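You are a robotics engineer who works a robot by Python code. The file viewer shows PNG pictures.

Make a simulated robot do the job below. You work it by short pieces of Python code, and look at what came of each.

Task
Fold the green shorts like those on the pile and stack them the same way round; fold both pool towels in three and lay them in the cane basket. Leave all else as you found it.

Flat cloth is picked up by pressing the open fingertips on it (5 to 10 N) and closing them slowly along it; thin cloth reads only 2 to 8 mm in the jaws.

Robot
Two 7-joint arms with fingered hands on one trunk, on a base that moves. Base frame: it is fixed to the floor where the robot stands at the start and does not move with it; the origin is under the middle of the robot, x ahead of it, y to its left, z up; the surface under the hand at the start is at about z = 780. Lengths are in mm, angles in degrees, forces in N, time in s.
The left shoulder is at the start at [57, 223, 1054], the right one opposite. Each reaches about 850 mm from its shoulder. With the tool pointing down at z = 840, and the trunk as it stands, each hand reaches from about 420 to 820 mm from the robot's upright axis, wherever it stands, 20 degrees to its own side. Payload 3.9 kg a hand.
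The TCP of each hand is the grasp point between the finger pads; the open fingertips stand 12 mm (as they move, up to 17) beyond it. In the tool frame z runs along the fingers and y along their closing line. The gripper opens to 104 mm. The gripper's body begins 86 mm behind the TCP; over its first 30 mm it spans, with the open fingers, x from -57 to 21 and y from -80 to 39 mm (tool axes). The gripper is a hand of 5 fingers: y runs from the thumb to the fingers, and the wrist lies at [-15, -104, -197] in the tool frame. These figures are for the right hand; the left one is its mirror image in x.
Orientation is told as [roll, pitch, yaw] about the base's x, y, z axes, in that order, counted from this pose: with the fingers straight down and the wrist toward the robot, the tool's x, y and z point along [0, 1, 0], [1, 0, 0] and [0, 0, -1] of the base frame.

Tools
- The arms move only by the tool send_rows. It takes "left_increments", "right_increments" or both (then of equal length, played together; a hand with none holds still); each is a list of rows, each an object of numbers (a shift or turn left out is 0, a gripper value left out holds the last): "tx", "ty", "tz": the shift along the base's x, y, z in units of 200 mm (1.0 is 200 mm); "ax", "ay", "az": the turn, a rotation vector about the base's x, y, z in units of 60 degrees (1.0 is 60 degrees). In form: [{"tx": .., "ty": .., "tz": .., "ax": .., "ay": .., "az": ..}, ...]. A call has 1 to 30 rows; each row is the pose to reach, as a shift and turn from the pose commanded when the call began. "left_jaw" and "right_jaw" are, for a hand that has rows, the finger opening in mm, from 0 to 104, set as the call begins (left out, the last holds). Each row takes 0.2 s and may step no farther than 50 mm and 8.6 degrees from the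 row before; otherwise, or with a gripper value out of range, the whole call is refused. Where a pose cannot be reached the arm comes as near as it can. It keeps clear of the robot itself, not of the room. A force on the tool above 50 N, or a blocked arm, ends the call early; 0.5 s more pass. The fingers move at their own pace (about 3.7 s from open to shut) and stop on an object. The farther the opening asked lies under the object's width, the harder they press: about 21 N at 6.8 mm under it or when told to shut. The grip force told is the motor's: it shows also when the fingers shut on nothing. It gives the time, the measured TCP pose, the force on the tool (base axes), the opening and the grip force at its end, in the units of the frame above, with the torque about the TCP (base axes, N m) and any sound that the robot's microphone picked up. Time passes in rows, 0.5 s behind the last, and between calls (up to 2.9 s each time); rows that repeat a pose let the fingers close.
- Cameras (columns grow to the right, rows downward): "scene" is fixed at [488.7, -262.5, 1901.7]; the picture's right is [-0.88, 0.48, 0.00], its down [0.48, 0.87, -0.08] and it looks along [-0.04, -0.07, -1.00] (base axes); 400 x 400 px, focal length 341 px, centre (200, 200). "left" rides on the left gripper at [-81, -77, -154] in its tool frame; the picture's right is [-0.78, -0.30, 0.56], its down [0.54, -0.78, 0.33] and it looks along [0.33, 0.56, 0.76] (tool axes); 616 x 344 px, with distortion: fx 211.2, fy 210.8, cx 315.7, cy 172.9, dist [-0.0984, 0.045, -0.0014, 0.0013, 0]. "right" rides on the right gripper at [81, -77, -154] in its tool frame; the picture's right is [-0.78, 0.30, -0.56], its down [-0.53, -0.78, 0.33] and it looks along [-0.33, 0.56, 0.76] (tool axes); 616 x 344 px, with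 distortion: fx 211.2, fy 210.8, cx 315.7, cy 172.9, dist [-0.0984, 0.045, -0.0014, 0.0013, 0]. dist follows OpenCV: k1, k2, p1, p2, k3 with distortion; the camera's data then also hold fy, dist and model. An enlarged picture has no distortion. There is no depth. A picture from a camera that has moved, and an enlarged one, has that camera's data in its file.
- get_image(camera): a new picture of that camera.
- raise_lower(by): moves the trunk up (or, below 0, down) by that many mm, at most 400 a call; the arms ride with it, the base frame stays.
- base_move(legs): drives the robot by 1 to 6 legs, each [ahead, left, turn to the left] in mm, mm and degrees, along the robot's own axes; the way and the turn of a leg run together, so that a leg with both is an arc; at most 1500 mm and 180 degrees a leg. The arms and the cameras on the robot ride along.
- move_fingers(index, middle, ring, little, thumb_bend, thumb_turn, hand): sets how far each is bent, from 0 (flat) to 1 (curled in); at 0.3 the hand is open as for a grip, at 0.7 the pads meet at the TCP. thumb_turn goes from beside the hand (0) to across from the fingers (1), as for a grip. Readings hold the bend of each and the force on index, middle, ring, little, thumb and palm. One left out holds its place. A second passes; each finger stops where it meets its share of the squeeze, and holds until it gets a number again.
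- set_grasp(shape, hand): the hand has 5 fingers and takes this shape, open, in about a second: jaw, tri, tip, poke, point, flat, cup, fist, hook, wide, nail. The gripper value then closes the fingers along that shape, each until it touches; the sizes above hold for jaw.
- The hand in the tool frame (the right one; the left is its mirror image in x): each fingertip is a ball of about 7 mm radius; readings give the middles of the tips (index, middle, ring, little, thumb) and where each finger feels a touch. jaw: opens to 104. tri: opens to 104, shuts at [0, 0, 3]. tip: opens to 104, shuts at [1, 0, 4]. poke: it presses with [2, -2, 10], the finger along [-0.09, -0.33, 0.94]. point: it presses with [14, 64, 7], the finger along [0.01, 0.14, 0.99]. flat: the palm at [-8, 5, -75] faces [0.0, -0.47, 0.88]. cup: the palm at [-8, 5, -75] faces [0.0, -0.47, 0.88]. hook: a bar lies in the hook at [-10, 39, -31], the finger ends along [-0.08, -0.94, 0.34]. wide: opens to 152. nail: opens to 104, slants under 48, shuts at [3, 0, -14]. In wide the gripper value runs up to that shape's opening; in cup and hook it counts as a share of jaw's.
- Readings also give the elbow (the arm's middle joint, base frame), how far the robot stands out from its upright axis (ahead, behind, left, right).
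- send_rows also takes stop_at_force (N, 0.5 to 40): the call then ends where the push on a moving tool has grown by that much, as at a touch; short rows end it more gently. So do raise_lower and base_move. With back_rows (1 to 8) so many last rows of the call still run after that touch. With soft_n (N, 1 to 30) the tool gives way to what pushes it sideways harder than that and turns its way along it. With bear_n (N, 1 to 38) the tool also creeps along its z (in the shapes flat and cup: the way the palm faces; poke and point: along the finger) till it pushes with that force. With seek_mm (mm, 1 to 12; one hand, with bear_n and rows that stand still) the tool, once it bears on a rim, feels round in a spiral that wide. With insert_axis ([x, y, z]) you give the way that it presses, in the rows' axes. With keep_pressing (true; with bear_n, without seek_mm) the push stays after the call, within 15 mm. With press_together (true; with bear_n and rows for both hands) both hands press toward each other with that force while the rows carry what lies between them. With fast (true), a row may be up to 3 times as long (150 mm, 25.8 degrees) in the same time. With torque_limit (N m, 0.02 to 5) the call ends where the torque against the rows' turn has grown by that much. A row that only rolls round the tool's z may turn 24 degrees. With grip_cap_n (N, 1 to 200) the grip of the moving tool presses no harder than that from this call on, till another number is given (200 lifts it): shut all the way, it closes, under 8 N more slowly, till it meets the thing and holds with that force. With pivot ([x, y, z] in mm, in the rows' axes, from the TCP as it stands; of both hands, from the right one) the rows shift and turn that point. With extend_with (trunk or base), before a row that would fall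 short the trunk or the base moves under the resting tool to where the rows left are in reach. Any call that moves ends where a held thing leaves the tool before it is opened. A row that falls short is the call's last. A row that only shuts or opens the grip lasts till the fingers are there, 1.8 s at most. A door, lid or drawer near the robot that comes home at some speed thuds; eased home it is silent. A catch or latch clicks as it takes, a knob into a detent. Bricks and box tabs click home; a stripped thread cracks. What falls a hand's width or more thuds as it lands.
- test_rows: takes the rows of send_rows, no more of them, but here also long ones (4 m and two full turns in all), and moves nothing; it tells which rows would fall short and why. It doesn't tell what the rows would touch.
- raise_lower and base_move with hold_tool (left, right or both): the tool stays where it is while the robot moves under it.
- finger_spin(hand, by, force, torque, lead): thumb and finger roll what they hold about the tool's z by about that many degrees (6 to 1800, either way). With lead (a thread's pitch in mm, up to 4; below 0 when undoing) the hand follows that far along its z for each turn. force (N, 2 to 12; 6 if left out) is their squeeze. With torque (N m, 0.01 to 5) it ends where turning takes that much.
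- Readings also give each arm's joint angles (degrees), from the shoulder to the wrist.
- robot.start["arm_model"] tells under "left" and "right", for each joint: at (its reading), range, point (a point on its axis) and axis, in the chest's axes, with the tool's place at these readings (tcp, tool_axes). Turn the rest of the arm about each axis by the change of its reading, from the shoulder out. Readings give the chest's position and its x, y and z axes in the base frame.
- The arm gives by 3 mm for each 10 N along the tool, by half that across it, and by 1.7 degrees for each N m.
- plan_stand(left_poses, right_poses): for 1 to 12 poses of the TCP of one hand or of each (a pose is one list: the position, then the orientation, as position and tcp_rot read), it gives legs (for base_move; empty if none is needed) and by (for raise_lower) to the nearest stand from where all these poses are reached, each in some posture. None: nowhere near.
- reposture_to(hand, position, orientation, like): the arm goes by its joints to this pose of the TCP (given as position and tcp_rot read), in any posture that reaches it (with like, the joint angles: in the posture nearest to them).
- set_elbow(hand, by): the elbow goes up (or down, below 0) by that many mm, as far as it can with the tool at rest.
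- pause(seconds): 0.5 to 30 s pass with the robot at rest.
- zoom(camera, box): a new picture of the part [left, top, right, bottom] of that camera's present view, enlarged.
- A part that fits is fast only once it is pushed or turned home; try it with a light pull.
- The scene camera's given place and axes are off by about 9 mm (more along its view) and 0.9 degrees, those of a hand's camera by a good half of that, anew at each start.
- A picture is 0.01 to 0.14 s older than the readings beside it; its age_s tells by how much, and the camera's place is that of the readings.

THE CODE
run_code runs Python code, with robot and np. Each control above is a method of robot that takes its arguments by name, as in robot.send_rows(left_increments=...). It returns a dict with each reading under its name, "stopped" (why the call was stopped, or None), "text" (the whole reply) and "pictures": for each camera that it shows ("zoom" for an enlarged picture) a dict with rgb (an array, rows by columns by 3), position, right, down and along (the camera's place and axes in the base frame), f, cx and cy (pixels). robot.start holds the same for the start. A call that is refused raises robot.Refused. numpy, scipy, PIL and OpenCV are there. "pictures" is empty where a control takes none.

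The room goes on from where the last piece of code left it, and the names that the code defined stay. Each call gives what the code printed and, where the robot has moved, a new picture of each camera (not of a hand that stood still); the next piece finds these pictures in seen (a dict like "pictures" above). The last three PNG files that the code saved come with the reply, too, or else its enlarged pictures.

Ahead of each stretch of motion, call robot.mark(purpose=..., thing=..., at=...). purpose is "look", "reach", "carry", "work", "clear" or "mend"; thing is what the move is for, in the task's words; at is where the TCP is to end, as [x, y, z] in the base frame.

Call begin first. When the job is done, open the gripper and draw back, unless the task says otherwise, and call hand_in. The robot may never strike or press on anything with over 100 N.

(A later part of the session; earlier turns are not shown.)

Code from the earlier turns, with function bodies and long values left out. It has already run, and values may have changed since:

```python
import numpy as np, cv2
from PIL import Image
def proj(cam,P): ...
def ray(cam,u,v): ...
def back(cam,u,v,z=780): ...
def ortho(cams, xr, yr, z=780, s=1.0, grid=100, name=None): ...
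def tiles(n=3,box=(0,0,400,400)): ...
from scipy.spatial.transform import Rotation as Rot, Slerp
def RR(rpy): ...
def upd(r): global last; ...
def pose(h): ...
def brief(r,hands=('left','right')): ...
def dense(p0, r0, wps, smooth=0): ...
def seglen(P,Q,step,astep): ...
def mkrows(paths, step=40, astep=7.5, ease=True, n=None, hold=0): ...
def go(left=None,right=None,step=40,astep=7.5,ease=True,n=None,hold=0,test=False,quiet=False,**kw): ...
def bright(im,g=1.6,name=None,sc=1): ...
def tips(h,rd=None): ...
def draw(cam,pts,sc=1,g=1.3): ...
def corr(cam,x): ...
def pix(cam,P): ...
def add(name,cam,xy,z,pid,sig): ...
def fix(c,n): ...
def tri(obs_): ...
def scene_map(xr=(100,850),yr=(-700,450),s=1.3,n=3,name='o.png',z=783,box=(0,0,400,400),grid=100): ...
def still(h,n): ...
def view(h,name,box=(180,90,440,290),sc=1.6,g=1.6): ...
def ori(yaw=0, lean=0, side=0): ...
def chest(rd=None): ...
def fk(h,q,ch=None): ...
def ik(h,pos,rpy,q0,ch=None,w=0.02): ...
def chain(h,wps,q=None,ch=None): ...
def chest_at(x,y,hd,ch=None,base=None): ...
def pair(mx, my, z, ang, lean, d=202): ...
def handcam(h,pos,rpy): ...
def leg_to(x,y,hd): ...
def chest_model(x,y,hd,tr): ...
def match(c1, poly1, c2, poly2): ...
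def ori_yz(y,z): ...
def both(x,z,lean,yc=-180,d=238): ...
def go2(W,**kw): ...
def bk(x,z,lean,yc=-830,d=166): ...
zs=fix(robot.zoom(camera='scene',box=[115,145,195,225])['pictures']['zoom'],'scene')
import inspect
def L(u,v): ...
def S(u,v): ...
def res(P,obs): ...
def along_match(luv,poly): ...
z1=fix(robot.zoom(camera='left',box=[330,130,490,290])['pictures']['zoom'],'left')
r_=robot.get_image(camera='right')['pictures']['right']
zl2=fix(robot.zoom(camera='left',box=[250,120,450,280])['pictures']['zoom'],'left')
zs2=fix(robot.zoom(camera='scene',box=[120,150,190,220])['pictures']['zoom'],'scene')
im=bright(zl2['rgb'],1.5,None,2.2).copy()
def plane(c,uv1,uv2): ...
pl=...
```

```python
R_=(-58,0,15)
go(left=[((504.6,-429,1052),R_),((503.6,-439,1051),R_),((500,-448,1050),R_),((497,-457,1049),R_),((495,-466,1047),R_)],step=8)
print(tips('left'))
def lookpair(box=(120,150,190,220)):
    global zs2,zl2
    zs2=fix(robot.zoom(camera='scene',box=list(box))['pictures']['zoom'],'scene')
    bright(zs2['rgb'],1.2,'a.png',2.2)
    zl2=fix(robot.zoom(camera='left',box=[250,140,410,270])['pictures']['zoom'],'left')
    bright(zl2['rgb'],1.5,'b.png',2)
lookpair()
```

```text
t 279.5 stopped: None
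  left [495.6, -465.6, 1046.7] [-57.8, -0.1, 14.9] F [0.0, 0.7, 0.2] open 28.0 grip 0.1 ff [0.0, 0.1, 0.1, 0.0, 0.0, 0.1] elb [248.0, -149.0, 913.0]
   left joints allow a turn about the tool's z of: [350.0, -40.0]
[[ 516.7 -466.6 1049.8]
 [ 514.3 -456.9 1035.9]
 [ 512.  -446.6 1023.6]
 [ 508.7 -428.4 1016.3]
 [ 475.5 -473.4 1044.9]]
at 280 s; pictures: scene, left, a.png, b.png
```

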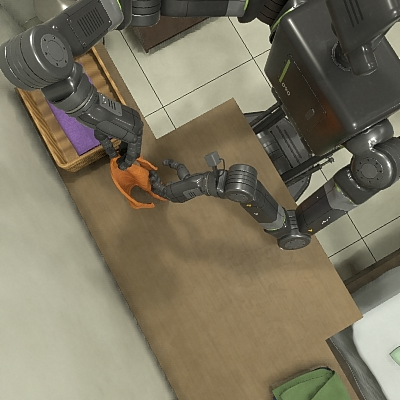

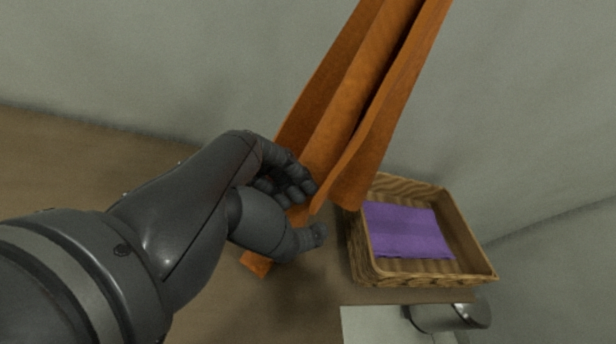

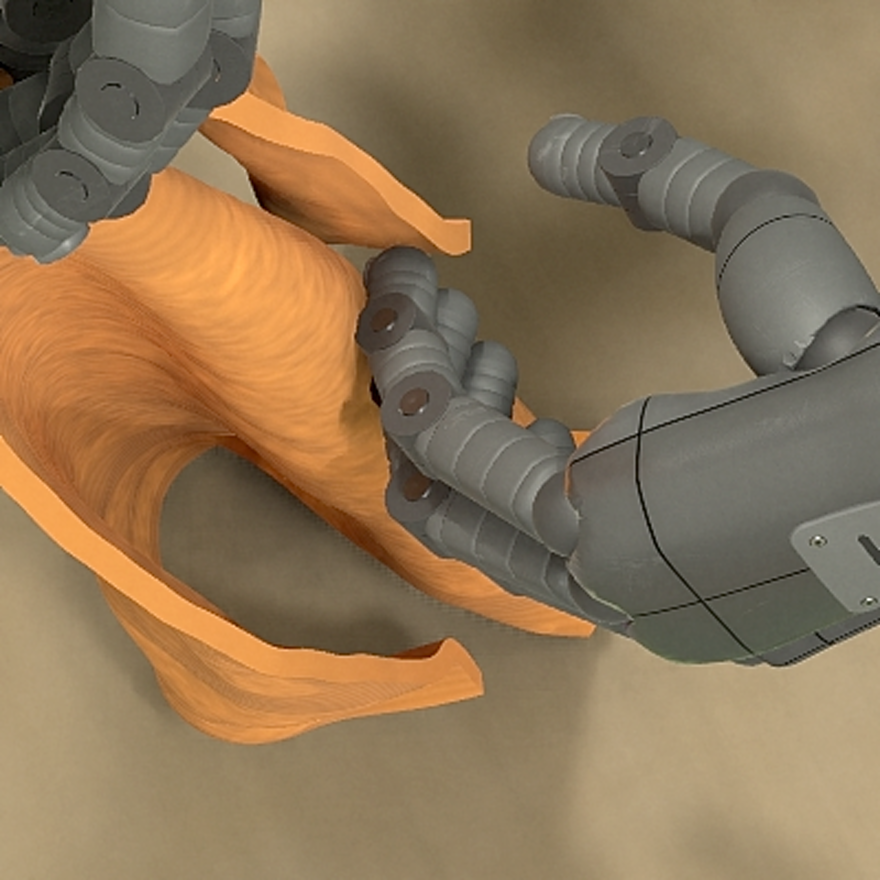

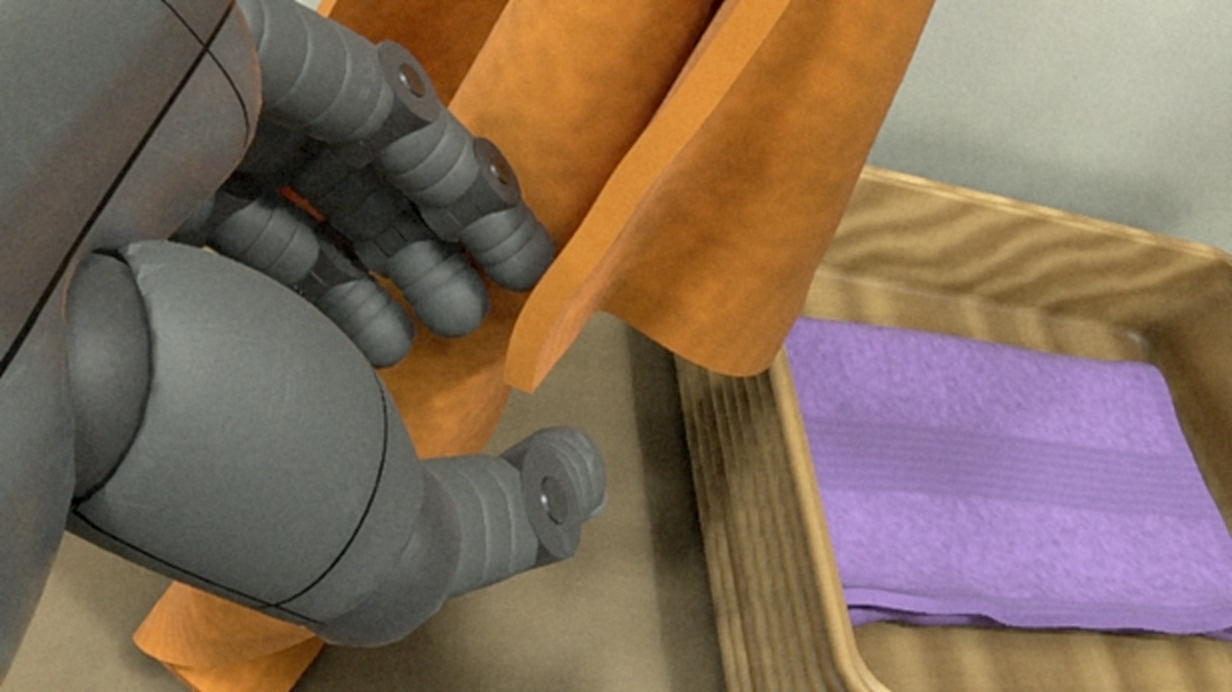

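```python
def L2(u,v): return (zl2,(u/2,v/2))
def S2(u,v): return (zs2,(u/2.2,v/2.2))
for nm,o in dict(O2=[L2(520,387),S2(470,236)],dent=[L2(600,312),S2(330,243)],dent2=[L2(600,312),S2(270,215)],bulge=[L2(770,370),S2(265,62)]).items():
    P=tri(o);print(nm,P.round(0),res(P,o))
def am(luv,poly):
    best=None;poly=np.array(poly,float)
    for i in range(len(poly)-1):
        for t in np.linspace(0,1,60):
            q=poly[i]*(1-t)+poly[i+1]*t
            o=[L2(*luv),S2(*q)];P=tri(o);e=np.linalg.norm(pix(zl2,P)-np.array(o[0][1]))
            if best is None or e<best[0]:best=(e,P,q)
    return best
edge=[(230,105),(330,140),(380,185),(430,225),(468,237)]
for luv in [(520,380),(530,330),(560,280),(600,225),(640,165),(700,85)]:
    e,P,q=am(luv,edge);print('edge',luv,round(e,1),P.round(0),q.round(0))
bot=[(460,252),(400,247),(330,243),(270,215),(250,185)]
for luv in [(532,390),(560,350),(600,312),(640,330),(690,360)]:
    e,P,q=am(luv,bot);print('bot',luv,round(e,1),P.round(0),q.round(0))
r_=robot.get_image(camera='right')['pictures']['right']
zr=fix(robot.zoom(camera='right',box=[100,100,340,260])['pictures']['zoom'],'right')
bright(zr['rgb'],1.3,'c.png',2)
for yw in (35,45,55):
    go(left=[((500,-478,1046),(-58,0,yw))],test=True)
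```

```text
O2 [ 500. -470. 1033.] [array([2.1, 0.6]), array([0.5, 1.8])]
dent [ 525. -488. 1027.] [array([-6.4, -2.1]), array([-0.8, -6. ])]
dent2 [ 535. -500. 1013.] [array([2. , 0.7]), array([0.4, 2.2])]
bulge [ 518. -528. 1027.] [array([-5.5, -2.9]), array([ 0.6, -5.6])]
edge (520, 380) 2.5 [ 500. -470. 1035.] [468. 237.]
edge (530, 330) 3.4 [ 500. -466. 1052.] [468. 237.]
edge (560, 280) 0.1 [ 500. -464. 1067.] [465. 236.]
edge (600, 225) 0.1 [ 505. -467. 1077.] [428. 224.]
edge (640, 165) 0.1 [ 506. -468. 1091.] [411. 209.]
edge (700, 85) 0.0 [ 508. -470. 1107.] [384. 188.]
bot (532, 390) 0.1 [ 514. -482. 1010.] [400. 247.]
bot (560, 350) 0.1 [ 526. -490. 1009.] [334. 243.]
bot (600, 312) 0.1 [ 533. -497. 1016.] [285. 222.]
bot (640, 330) 1.4 [ 535. -510. 1008.] [250. 185.]
bot (690, 360) 15.9 [ 532. -516. 1007.] [250. 185.]
every row is in reach
left fingertips at the last pose, as now bent (base frame): [[520.0, -472.0, 1049.0], [514.0, -464.0, 1035.0], [509.0, -455.0, 1023.0], [499.0, -439.0, 1016.0], [484.0, -493.0, 1044.0]]
every row is in reach
left fingertips at the last pose, as now bent (base frame): [[519.0, -469.0, 1049.0], [512.0, -462.0, 1035.0], [505.0, -453.0, 1023.0], [492.0, -439.0, 1016.0], [487.0, -495.0, 1044.0]]
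every row is in reach
left fingertips at the last pose, as now bent (base frame): [[517.0, -466.0, 1049.0], [509.0, -460.0, 1035.0], [500.0, -453.0, 1023.0], [486.0, -441.0, 1016.0], [490.0, -497.0, 1044.0]]
at 281 s; pictures: scene, c.png
```

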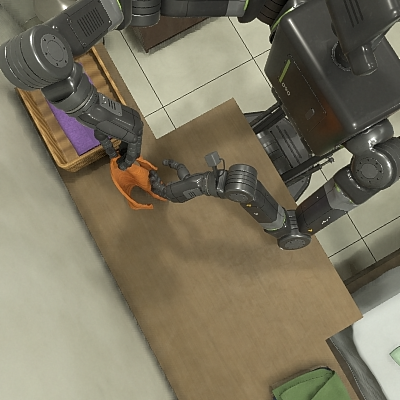

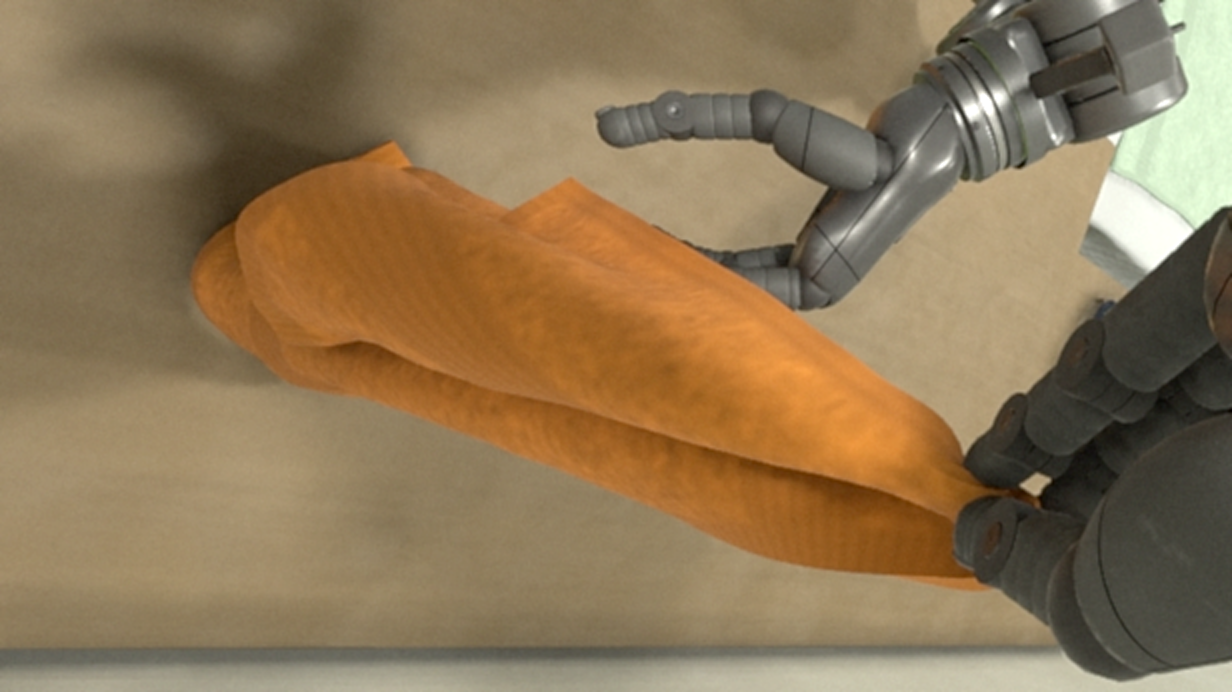

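```python
R0m=np.array([[0,1,0],[1,0,0],[0,0,-1.]]).T
def Rm(rpy): return Rot.from_euler('xyz',rpy,degrees=True).as_matrix()@R0m
p_,o_=pose('left'); itool=Rm(o_).T@(tips('left')[0]-p_); print(itool)
W=[]
for t in np.linspace(0,1,7)[1:]:
    o=(-58-12*t,0,15+40*t); I=np.array([516.7,-466.6,1050])*(1-t)+np.array([521,-471,1056])*t
    W.append((tuple(I-Rm(o)@itool),o))
print(W[-1])
r=go(left=W,test=True,astep=5)
```

```text
[-6.  20.1  3.8]
((np.float64(504.86506033276834), np.float64(-484.2397628505508), np.float64(1051.661520819922)), (np.float64(-70.0), 0, np.float64(55.0)))
every row is in reach
left fingertips at the last pose, as now bent (base frame): [[521.0, -472.0, 1056.0], [515.0, -468.0, 1041.0], [509.0, -462.0, 1027.0], [496.0, -452.0, 1016.0], [495.0, -503.0, 1051.0]]
at 281 s; pictures: scene
```

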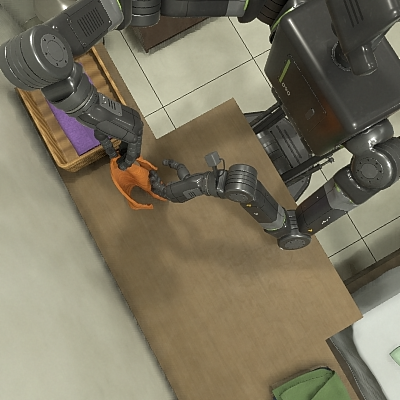

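```python
robot.mark(purpose='reach',thing='orange pool towel, second corner',at=[505,-484,1052])
go(left=W,astep=6)
print(tips('left'))
lookpair()
```

```text
t 282.7 stopped: None
  left [505.1, -485.3, 1052.2] [-69.9, -0.4, 55.3] F [-0.1, 0.0, -0.2] open 28.0 grip 0.2 ff [0.1, 0.0, 0.0, 0.0, 0.1, 0.0] elb [248.0, -238.0, 906.0]
   left joints allow a turn about the tool's z of: [280.0, -20.0]
[[ 521.2 -472.  1056.7]
 [ 515.7 -467.9 1041. ]
 [ 509.6 -463.  1026.8]
 [ 497.  -452.4 1015.8]
 [ 495.1 -504.4 1050.9]]
at 283 s; pictures: scene, left, a.png, b.png
```

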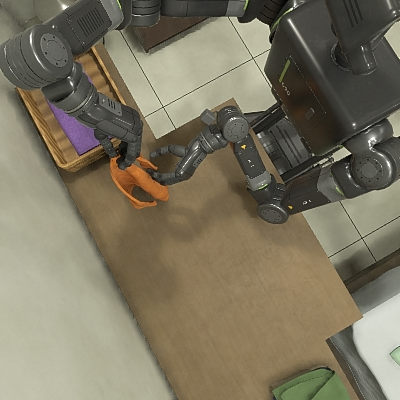

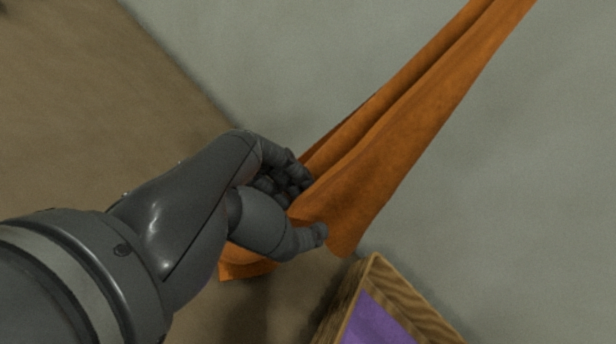

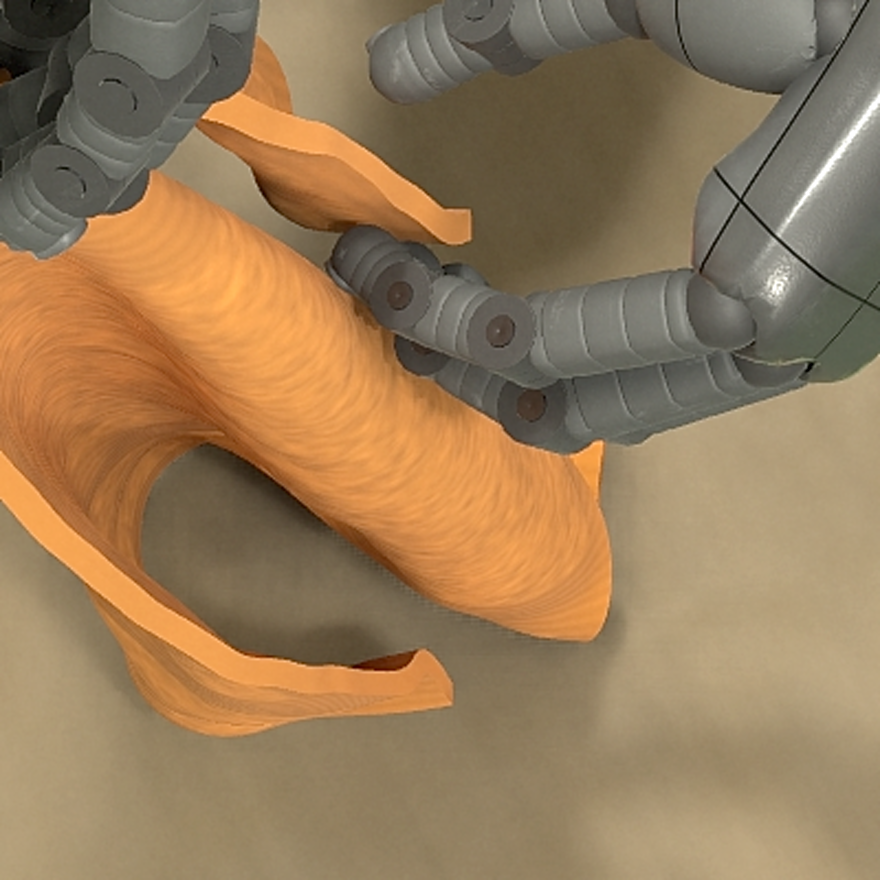

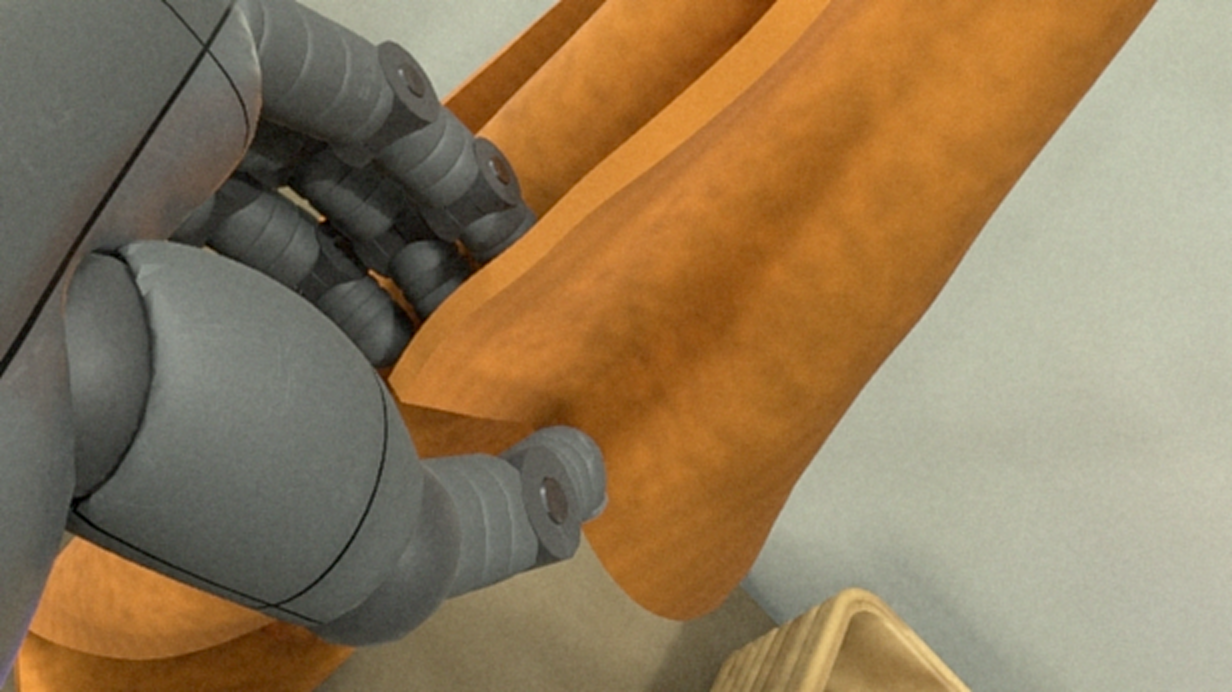

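```python
robot.mark(purpose='reach',thing='orange pool towel, second corner',at=[510,-478,1052])
yv=Rm(pose('left')[1])[:,1]
rows=[dict(tx=float(yv[0]*d/200),ty=float(yv[1]*d/200),tz=0.0) for d in (3,5.5,7.5,9,9,9,9)]
r=upd(robot.send_rows(left_increments=rows,left_jaw=0));brief(r,('left','right'))
lookpair()
```

```text
t 285.1 stopped: None
  left [510.2, -477.9, 1051.6] [-69.9, -0.2, 55.1] F [0.0, 0.2, -0.1] open 0.0 grip 18.1 ff [0.0, 0.0, 0.0, 0.0, 0.0, 0.0] elb [248.0, -231.0, 905.0]
  right [545.2, -471.5, 1279.8] [-32.0, 15.2, 157.6] F [0.2, 0.2, 0.1] open 0.0 grip 20.6 ff [0.0, 0.0, 0.0, 0.0, 0.0, 0.0] elb [367.0, -727.0, 1298.0]
   left joints allow a turn about the tool's z of: [280.0, -20.0]
at 286 s; pictures: scene, left, a.png, b.png
```

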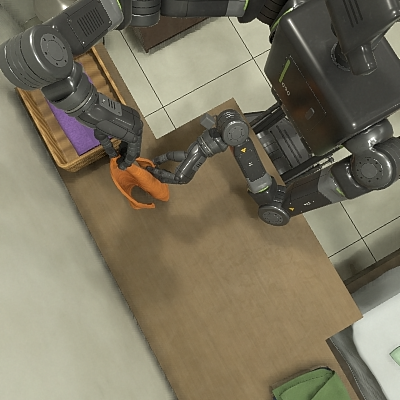

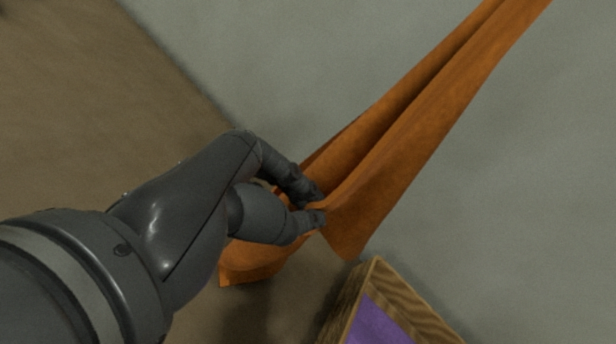

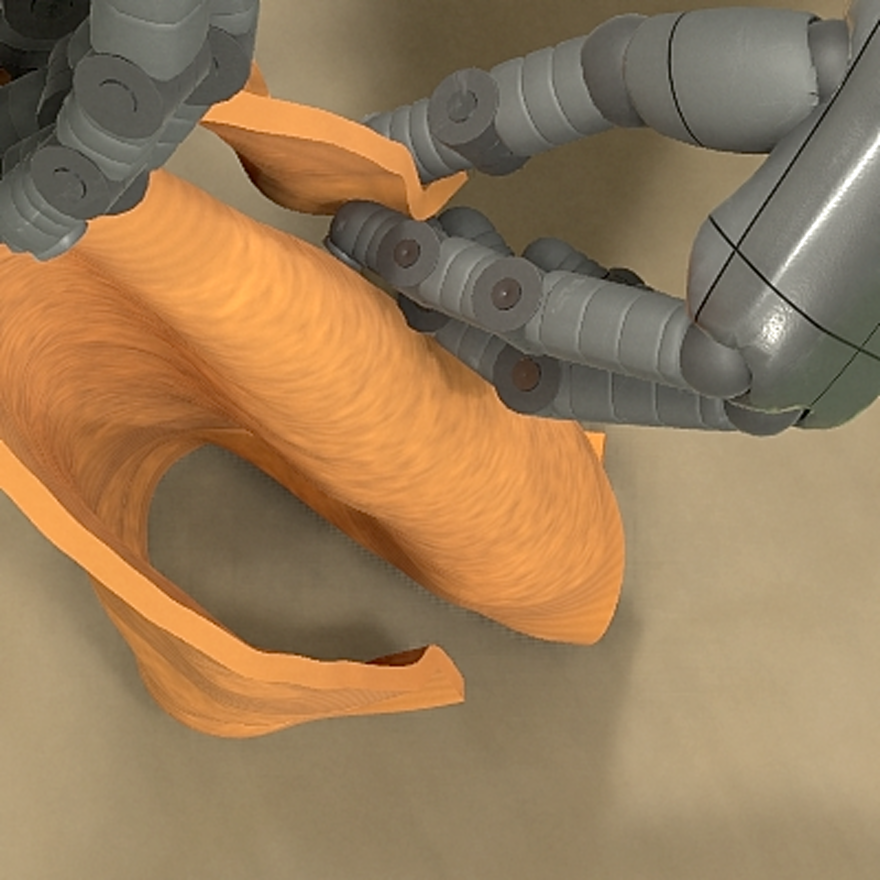

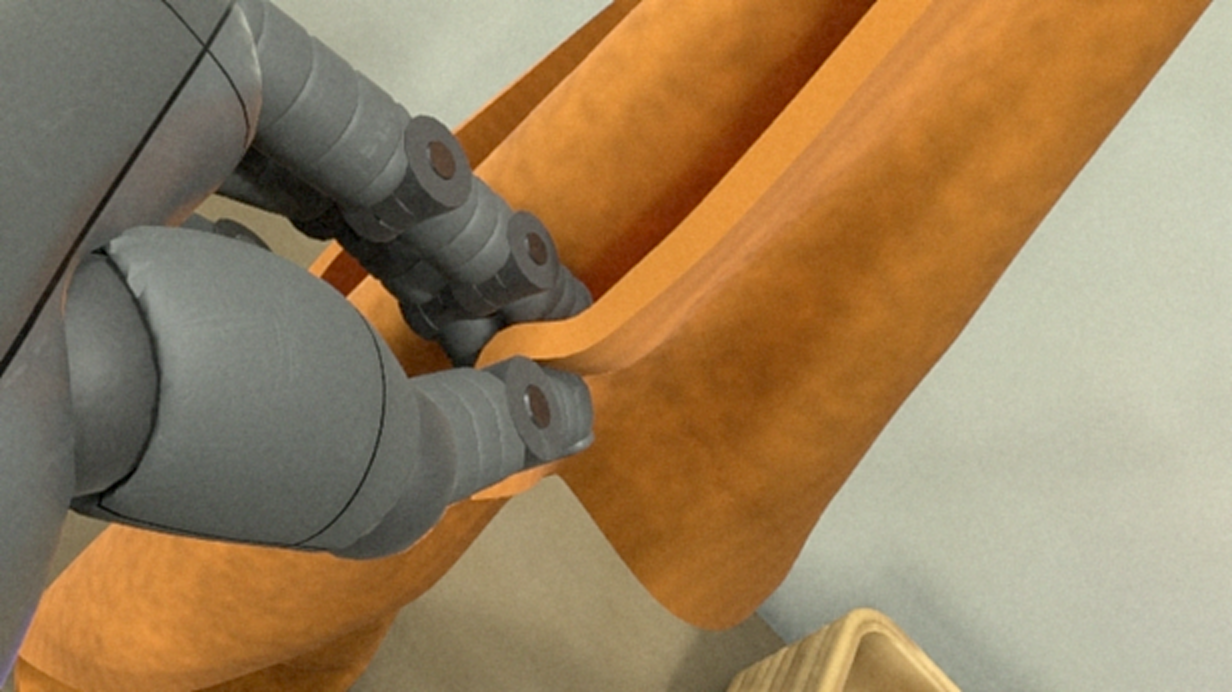

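```python
Rw=[((570,-480,1287),ori(125,-8,-24)),((610,-495,1295),ori(85,5,-16)),((655,-505,1302),ori(42,22,-8)),((690,-511,1305),ori(0,40,0))]
off=[(-75,60,-204),(-72,145,-152),(-38,202,-82),(0,222,0)]
Lo=[ori(45,5,-52),ori(28,15,-32),ori(12,28,-13),ori(0,40,0)]
Lw=[(tuple(np.array(r_[0])+np.array(o)),lo) for r_,o,lo in zip(Rw,off,Lo)]
r=go(left=Lw,right=Rw,test=True,n=28)
```

```text
every row is in reach
left fingertips at the last pose, as now bent (base frame): [[697.0, -291.0, 1305.0], [694.0, -280.0, 1302.0], [690.0, -260.0, 1304.0], [684.0, -245.0, 1316.0], [685.0, -288.0, 1296.0]]
right fingertips at the last pose, as now bent (base frame): [[695.0, -503.0, 1305.0], [691.0, -521.0, 1302.0], [690.0, -537.0, 1305.0], [683.0, -551.0, 1316.0], [683.0, -507.0, 1296.0]]
at 287 s; pictures: scene
```

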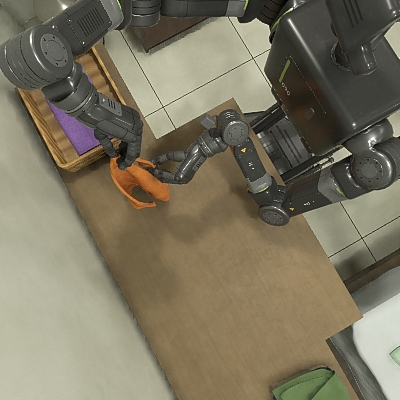

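```python
robot.mark(purpose='work',thing='orange pool towel: spread by its short edge',at=[690,-400,1305])
r=go(left=Lw,right=Rw,n=28)
a=robot.get_image(camera='left')['pictures']['left'];b=robot.get_image(camera='right')['pictures']['right']
Image.fromarray(np.vstack([bright(a['rgb'],1.4,None,1.6),bright(b['rgb'],1.2,None,1.6)])).save('a.png')
z=robot.zoom(camera='scene',box=[20,140,200,320])['pictures']['zoom'];bright(z['rgb'],1.2,'b.png',2)
```

```text
t 293.5 stopped: None
  left [690.1, -288.3, 1304.6] [-0.3, -39.7, -0.2] F [-0.4, 0.2, -0.1] open 0.0 grip 20.8 ff [0.0, 0.0, 0.0, 0.0, 0.0, 0.0] elb [386.0, -135.0, 1138.0]
  right [689.7, -508.8, 1304.3] [-0.7, -40.3, 0.5] F [0.4, 0.5, 0.2] open 0.0 grip 21.5 ff [0.0, 0.0, 0.1, 0.1, 0.1, 0.0] elb [328.0, -781.0, 1338.0]
   left joints allow a turn about the tool's z of: [120.0, -120.0] | right joints allow a turn about the tool's z of: [100.0, -110.0]
at 295 s; pictures: scene, right, left, a.png, b.png
```

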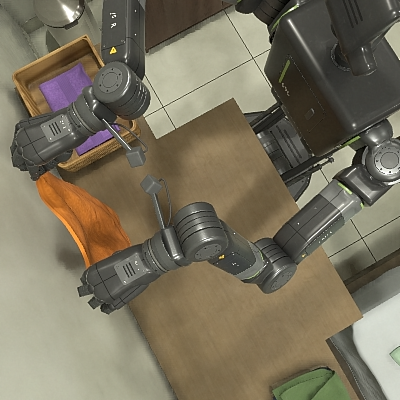

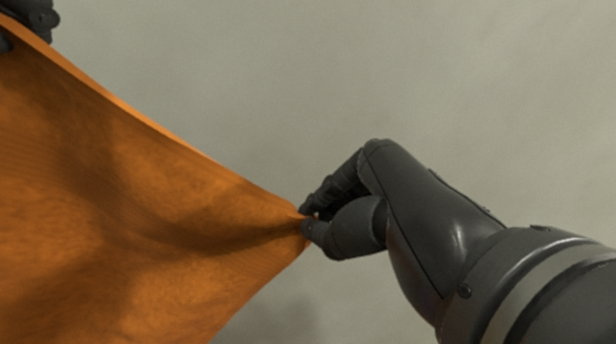

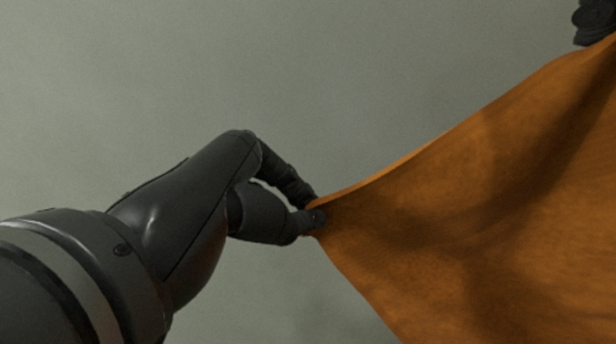

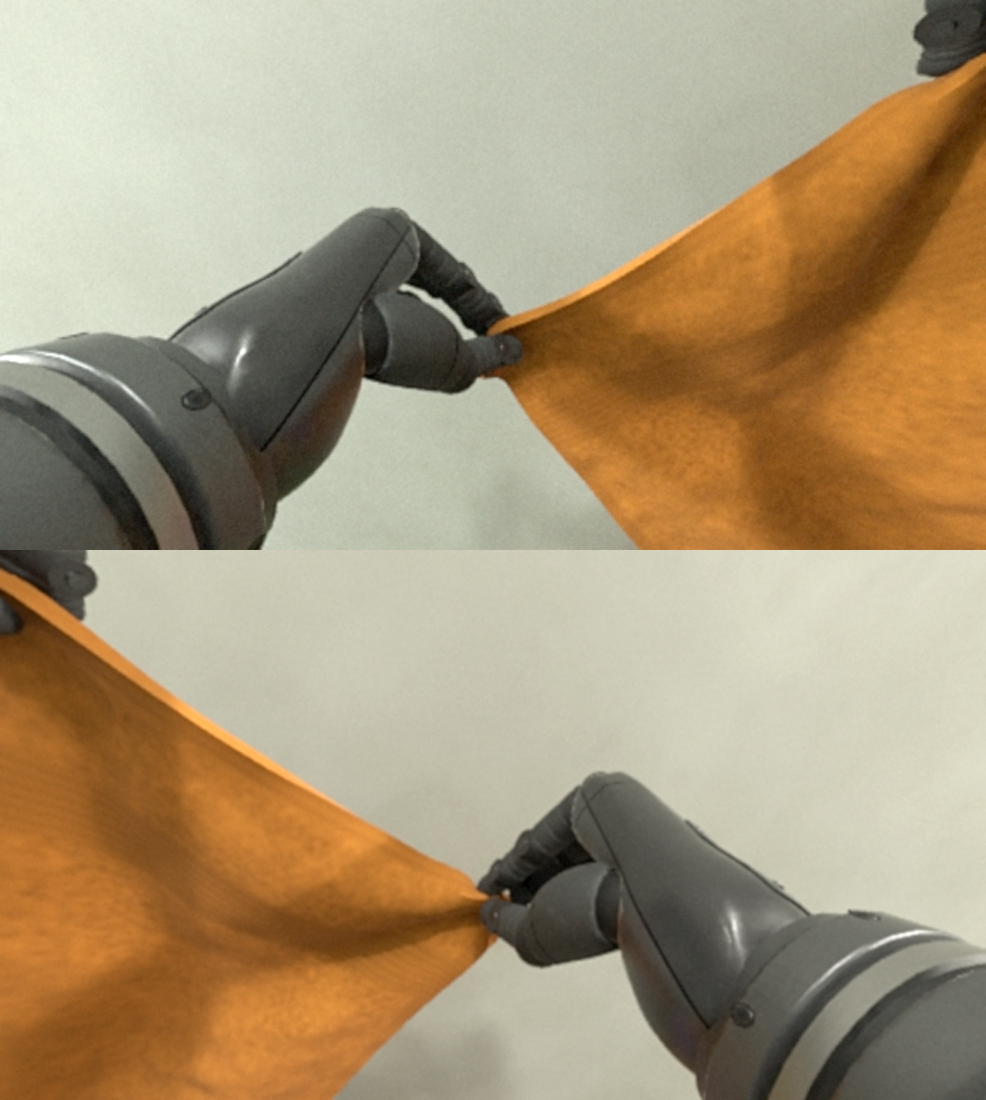

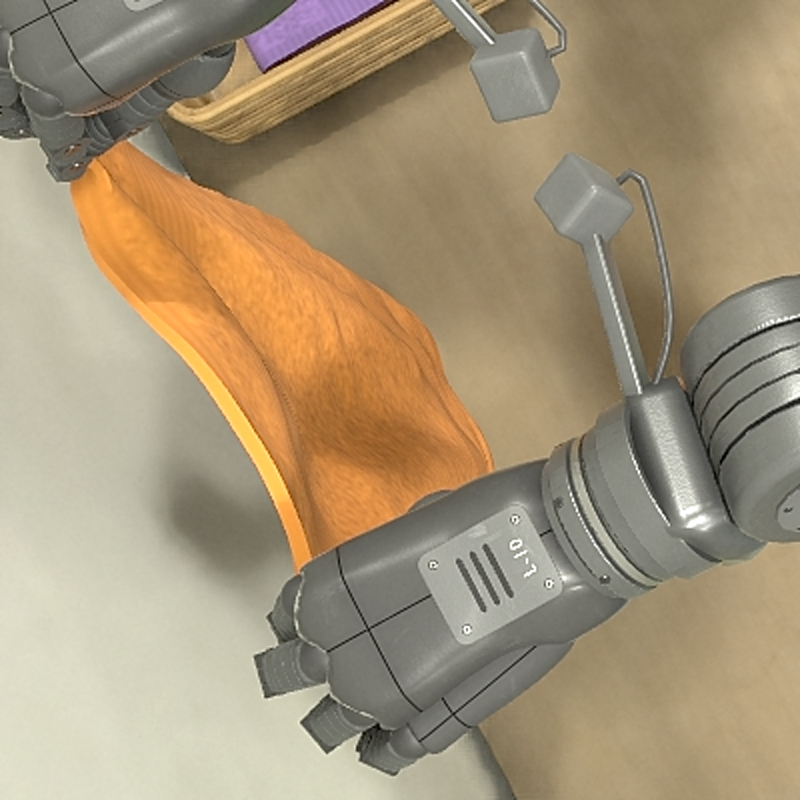

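```python
zs3=fix(robot.zoom(camera='scene',box=[30,160,150,280])['pictures']['zoom'],'scene')
im=bright(zs3['rgb'],1.1,None,2.4).copy()
for y in (-540,-500,-400,-300,-260):
    for z,c in ((1305,(255,0,0)),(1075,(0,160,0)),(845,(0,0,255))):
        u,v=pix(zs3,(690,y,z))*2.4; cv2.circle(im,(int(u),int(v)),4,c,-1)
Image.fromarray(im).save('a.png')
a=fix(a,'left');b=fix(b,'right')
out=[]
for c,g in ((a,1.4),(b,1.2)):
    im=bright(c['rgb'],g,None,1.8).copy()
    for y in (-531,-400,-268):
        for z in range(1305,800,-50):
            u,v=pix(c,(700,y,z))*1.8
            if abs(u)<3000 and abs(v)<3000: cv2.circle(im,(int(u),int(v)),3,(0,0,255),-1)
    out.append(im)
Image.fromarray(np.vstack(out)).save('b.png')
```

```text
at 296 s; pictures: a.png, b.png
```

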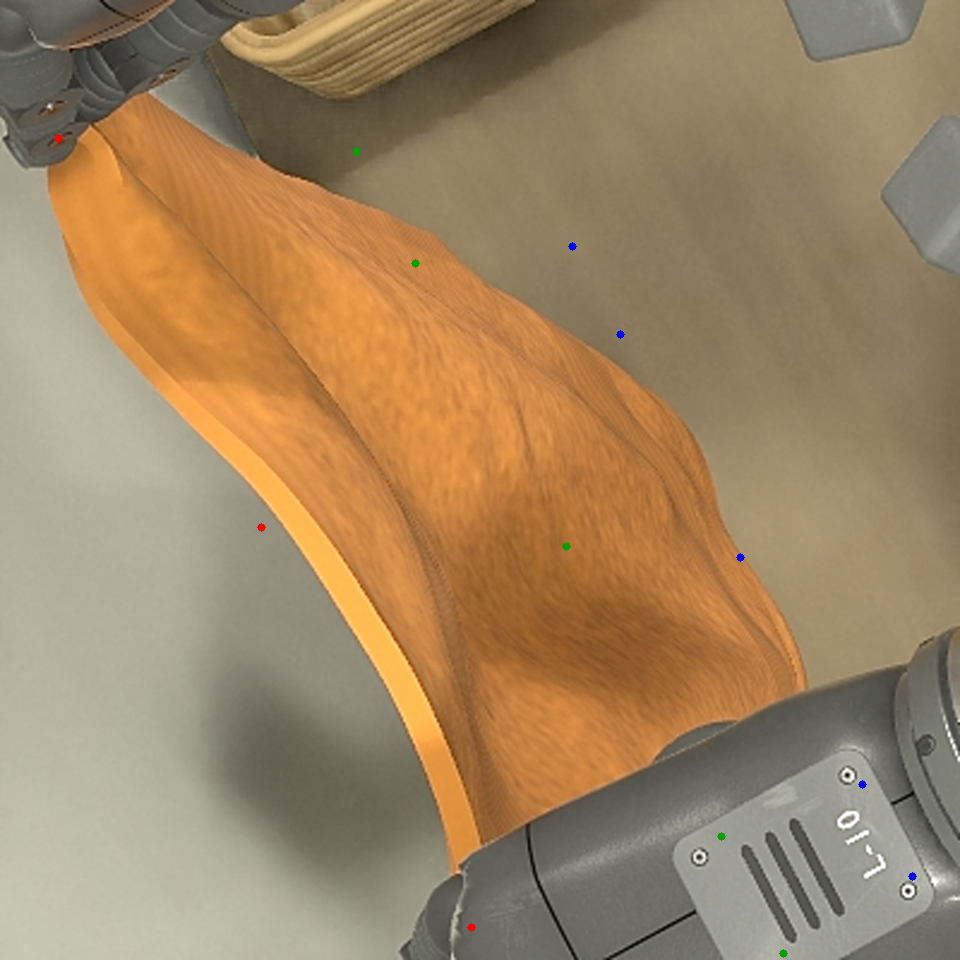

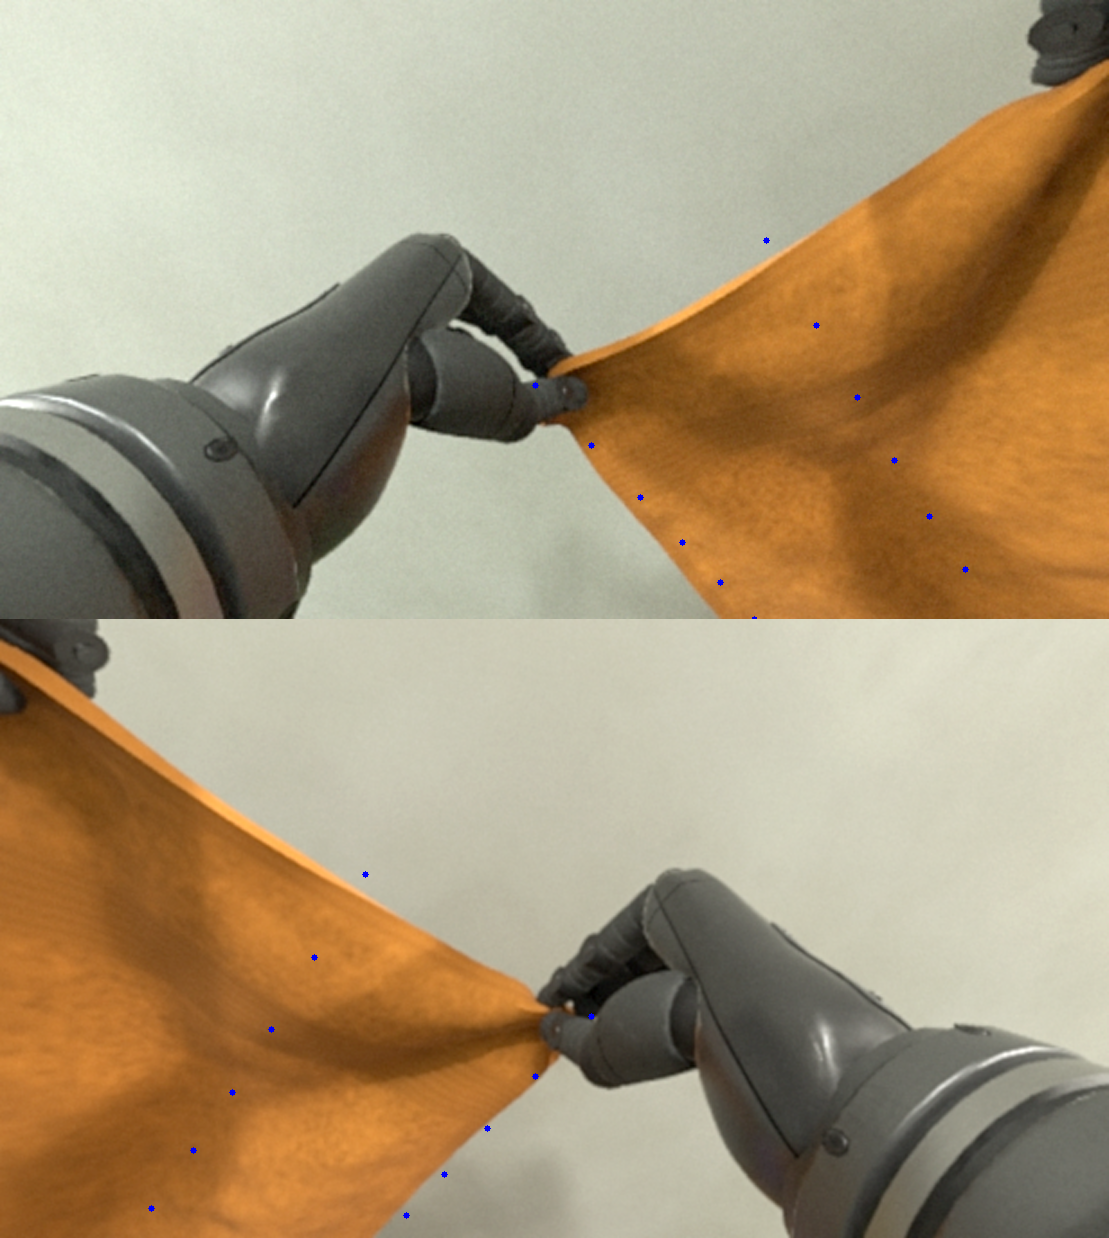

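```python
def both2(x,z,lean,off=(0,0),yc=-400,d=234):
    return ((x,yc+d/2,z),ori(0,lean)),((x+off[0],yc-d/2,z+off[1]),ori(0,lean))
W=[both2(712,1268,38,(0,-22)),both2(692,1236,38,(0,-22)),both2(630,1200,38,(2,-22)),both2(560,1140,36,(4,-22)),both2(485,1062,22,(6,-21))]
r=go2(W,test=True,step=28)
if 'every row' in r['text']:
    robot.mark(purpose='work',thing='orange pool towel: lay it out flat',at=[485,-400,1062])
    go2(W,step=28)
    zs3=fix(robot.zoom(camera='scene',box=[60,150,220,310])['pictures']['zoom'],'scene')
    bright(zs3['rgb'],1.1,'a.png',2.2)
```

```text
every row is in reach
left fingertips at the last pose, as now bent (base frame): [[492.0, -286.0, 1060.0], [487.0, -275.0, 1058.0], [484.0, -256.0, 1061.0], [482.0, -240.0, 1075.0], [477.0, -284.0, 1055.0]]
right fingertips at the last pose, as now bent (base frame): [[494.0, -511.0, 1039.0], [494.0, -530.0, 1038.0], [491.0, -545.0, 1042.0], [488.0, -559.0, 1054.0], [482.0, -518.0, 1036.0]]
t 299.5 stopped: None
  left [484.0, -283.2, 1062.5] [0.0, -22.4, 0.3] F [0.1, -1.5, -0.1] open 0.0 grip 20.7 ff [0.0, 0.0, 0.1, 0.0, 0.0, 0.1] elb [285.0, -80.0, 970.0]
  right [490.7, -517.4, 1041.8] [0.6, -22.0, -0.2] F [0.5, 1.8, 0.8] open 0.0 grip 21.2 ff [0.1, 0.0, 0.0, 0.0, 0.0, 0.0] elb [338.9, -830.0, 1249.9]
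   left joints allow a turn about the tool's z of: [260.0, 0.0] | right joints allow a turn about the tool's z of: [70.0, -70.0]
at 300 s; pictures: scene, right, left, a.png
```

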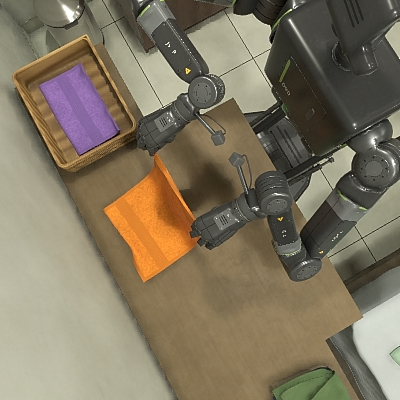

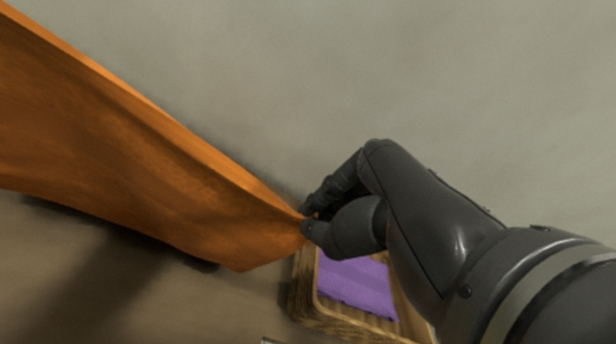

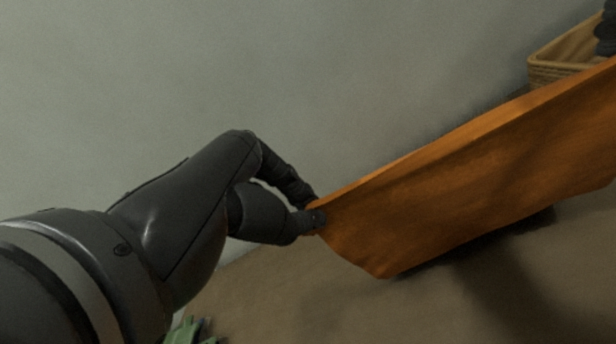

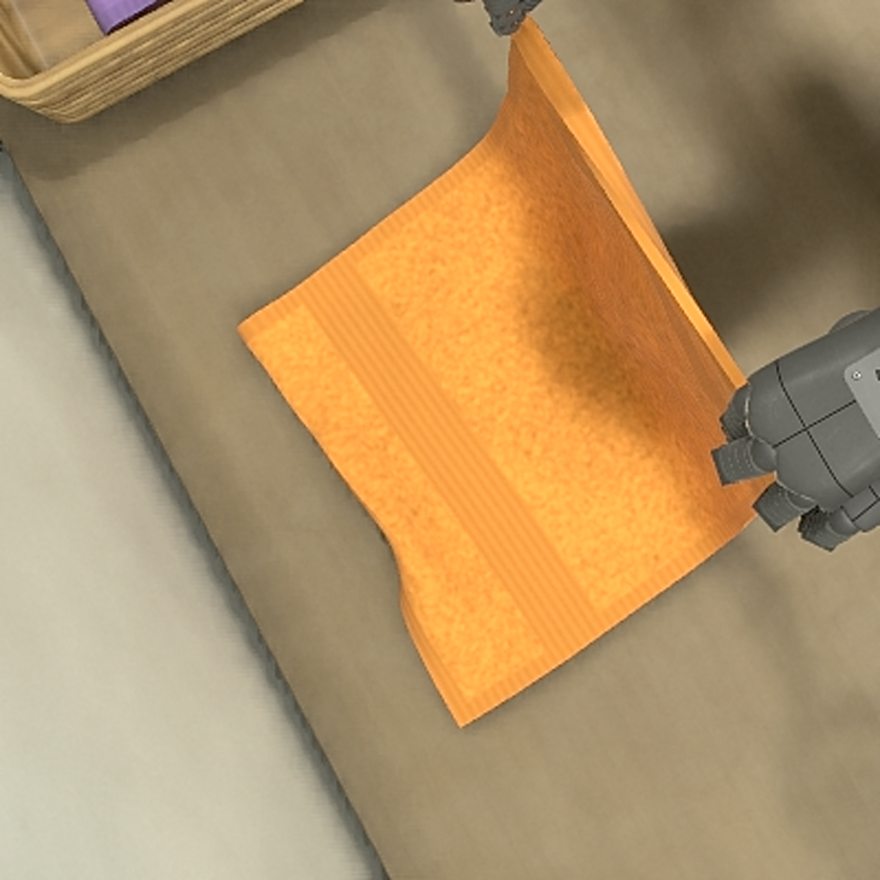

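```python
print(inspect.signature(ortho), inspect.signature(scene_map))
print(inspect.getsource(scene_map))
for nm,uv in dict(farR=(238,328),mid=(385,535),mid2=(402,605),farL=(461,727),bandR0=(305,290),bandR1=(345,255),bandL0=(555,672),bandL1=(602,637),sideR=(480,145),sideL=(735,537)).items():
    print(nm,back(zs3,uv[0]/2.2,uv[1]/2.2,787).round(0))
z=robot.zoom(camera='scene',box=[95,195,165,290])['pictures']['zoom'];bright(z['rgb'],0.95,'a.png',2.2)
zz=robot.zoom(camera='right',box=[0,150,300,320])['pictures']['zoom'];bright(zz['rgb'],1.7,'b.png',2)
```

```text
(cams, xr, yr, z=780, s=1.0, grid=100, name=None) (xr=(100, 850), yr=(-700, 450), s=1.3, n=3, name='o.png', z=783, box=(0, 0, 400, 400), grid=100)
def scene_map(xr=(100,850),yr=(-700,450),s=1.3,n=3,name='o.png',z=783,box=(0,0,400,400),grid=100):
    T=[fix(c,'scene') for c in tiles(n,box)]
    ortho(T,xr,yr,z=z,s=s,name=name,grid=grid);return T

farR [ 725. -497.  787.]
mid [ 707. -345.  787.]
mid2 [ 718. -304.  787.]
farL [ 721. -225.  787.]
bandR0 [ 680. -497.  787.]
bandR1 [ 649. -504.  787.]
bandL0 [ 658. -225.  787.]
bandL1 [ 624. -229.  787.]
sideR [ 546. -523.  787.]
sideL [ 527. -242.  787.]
at 301 s; pictures: a.png, b.png
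```

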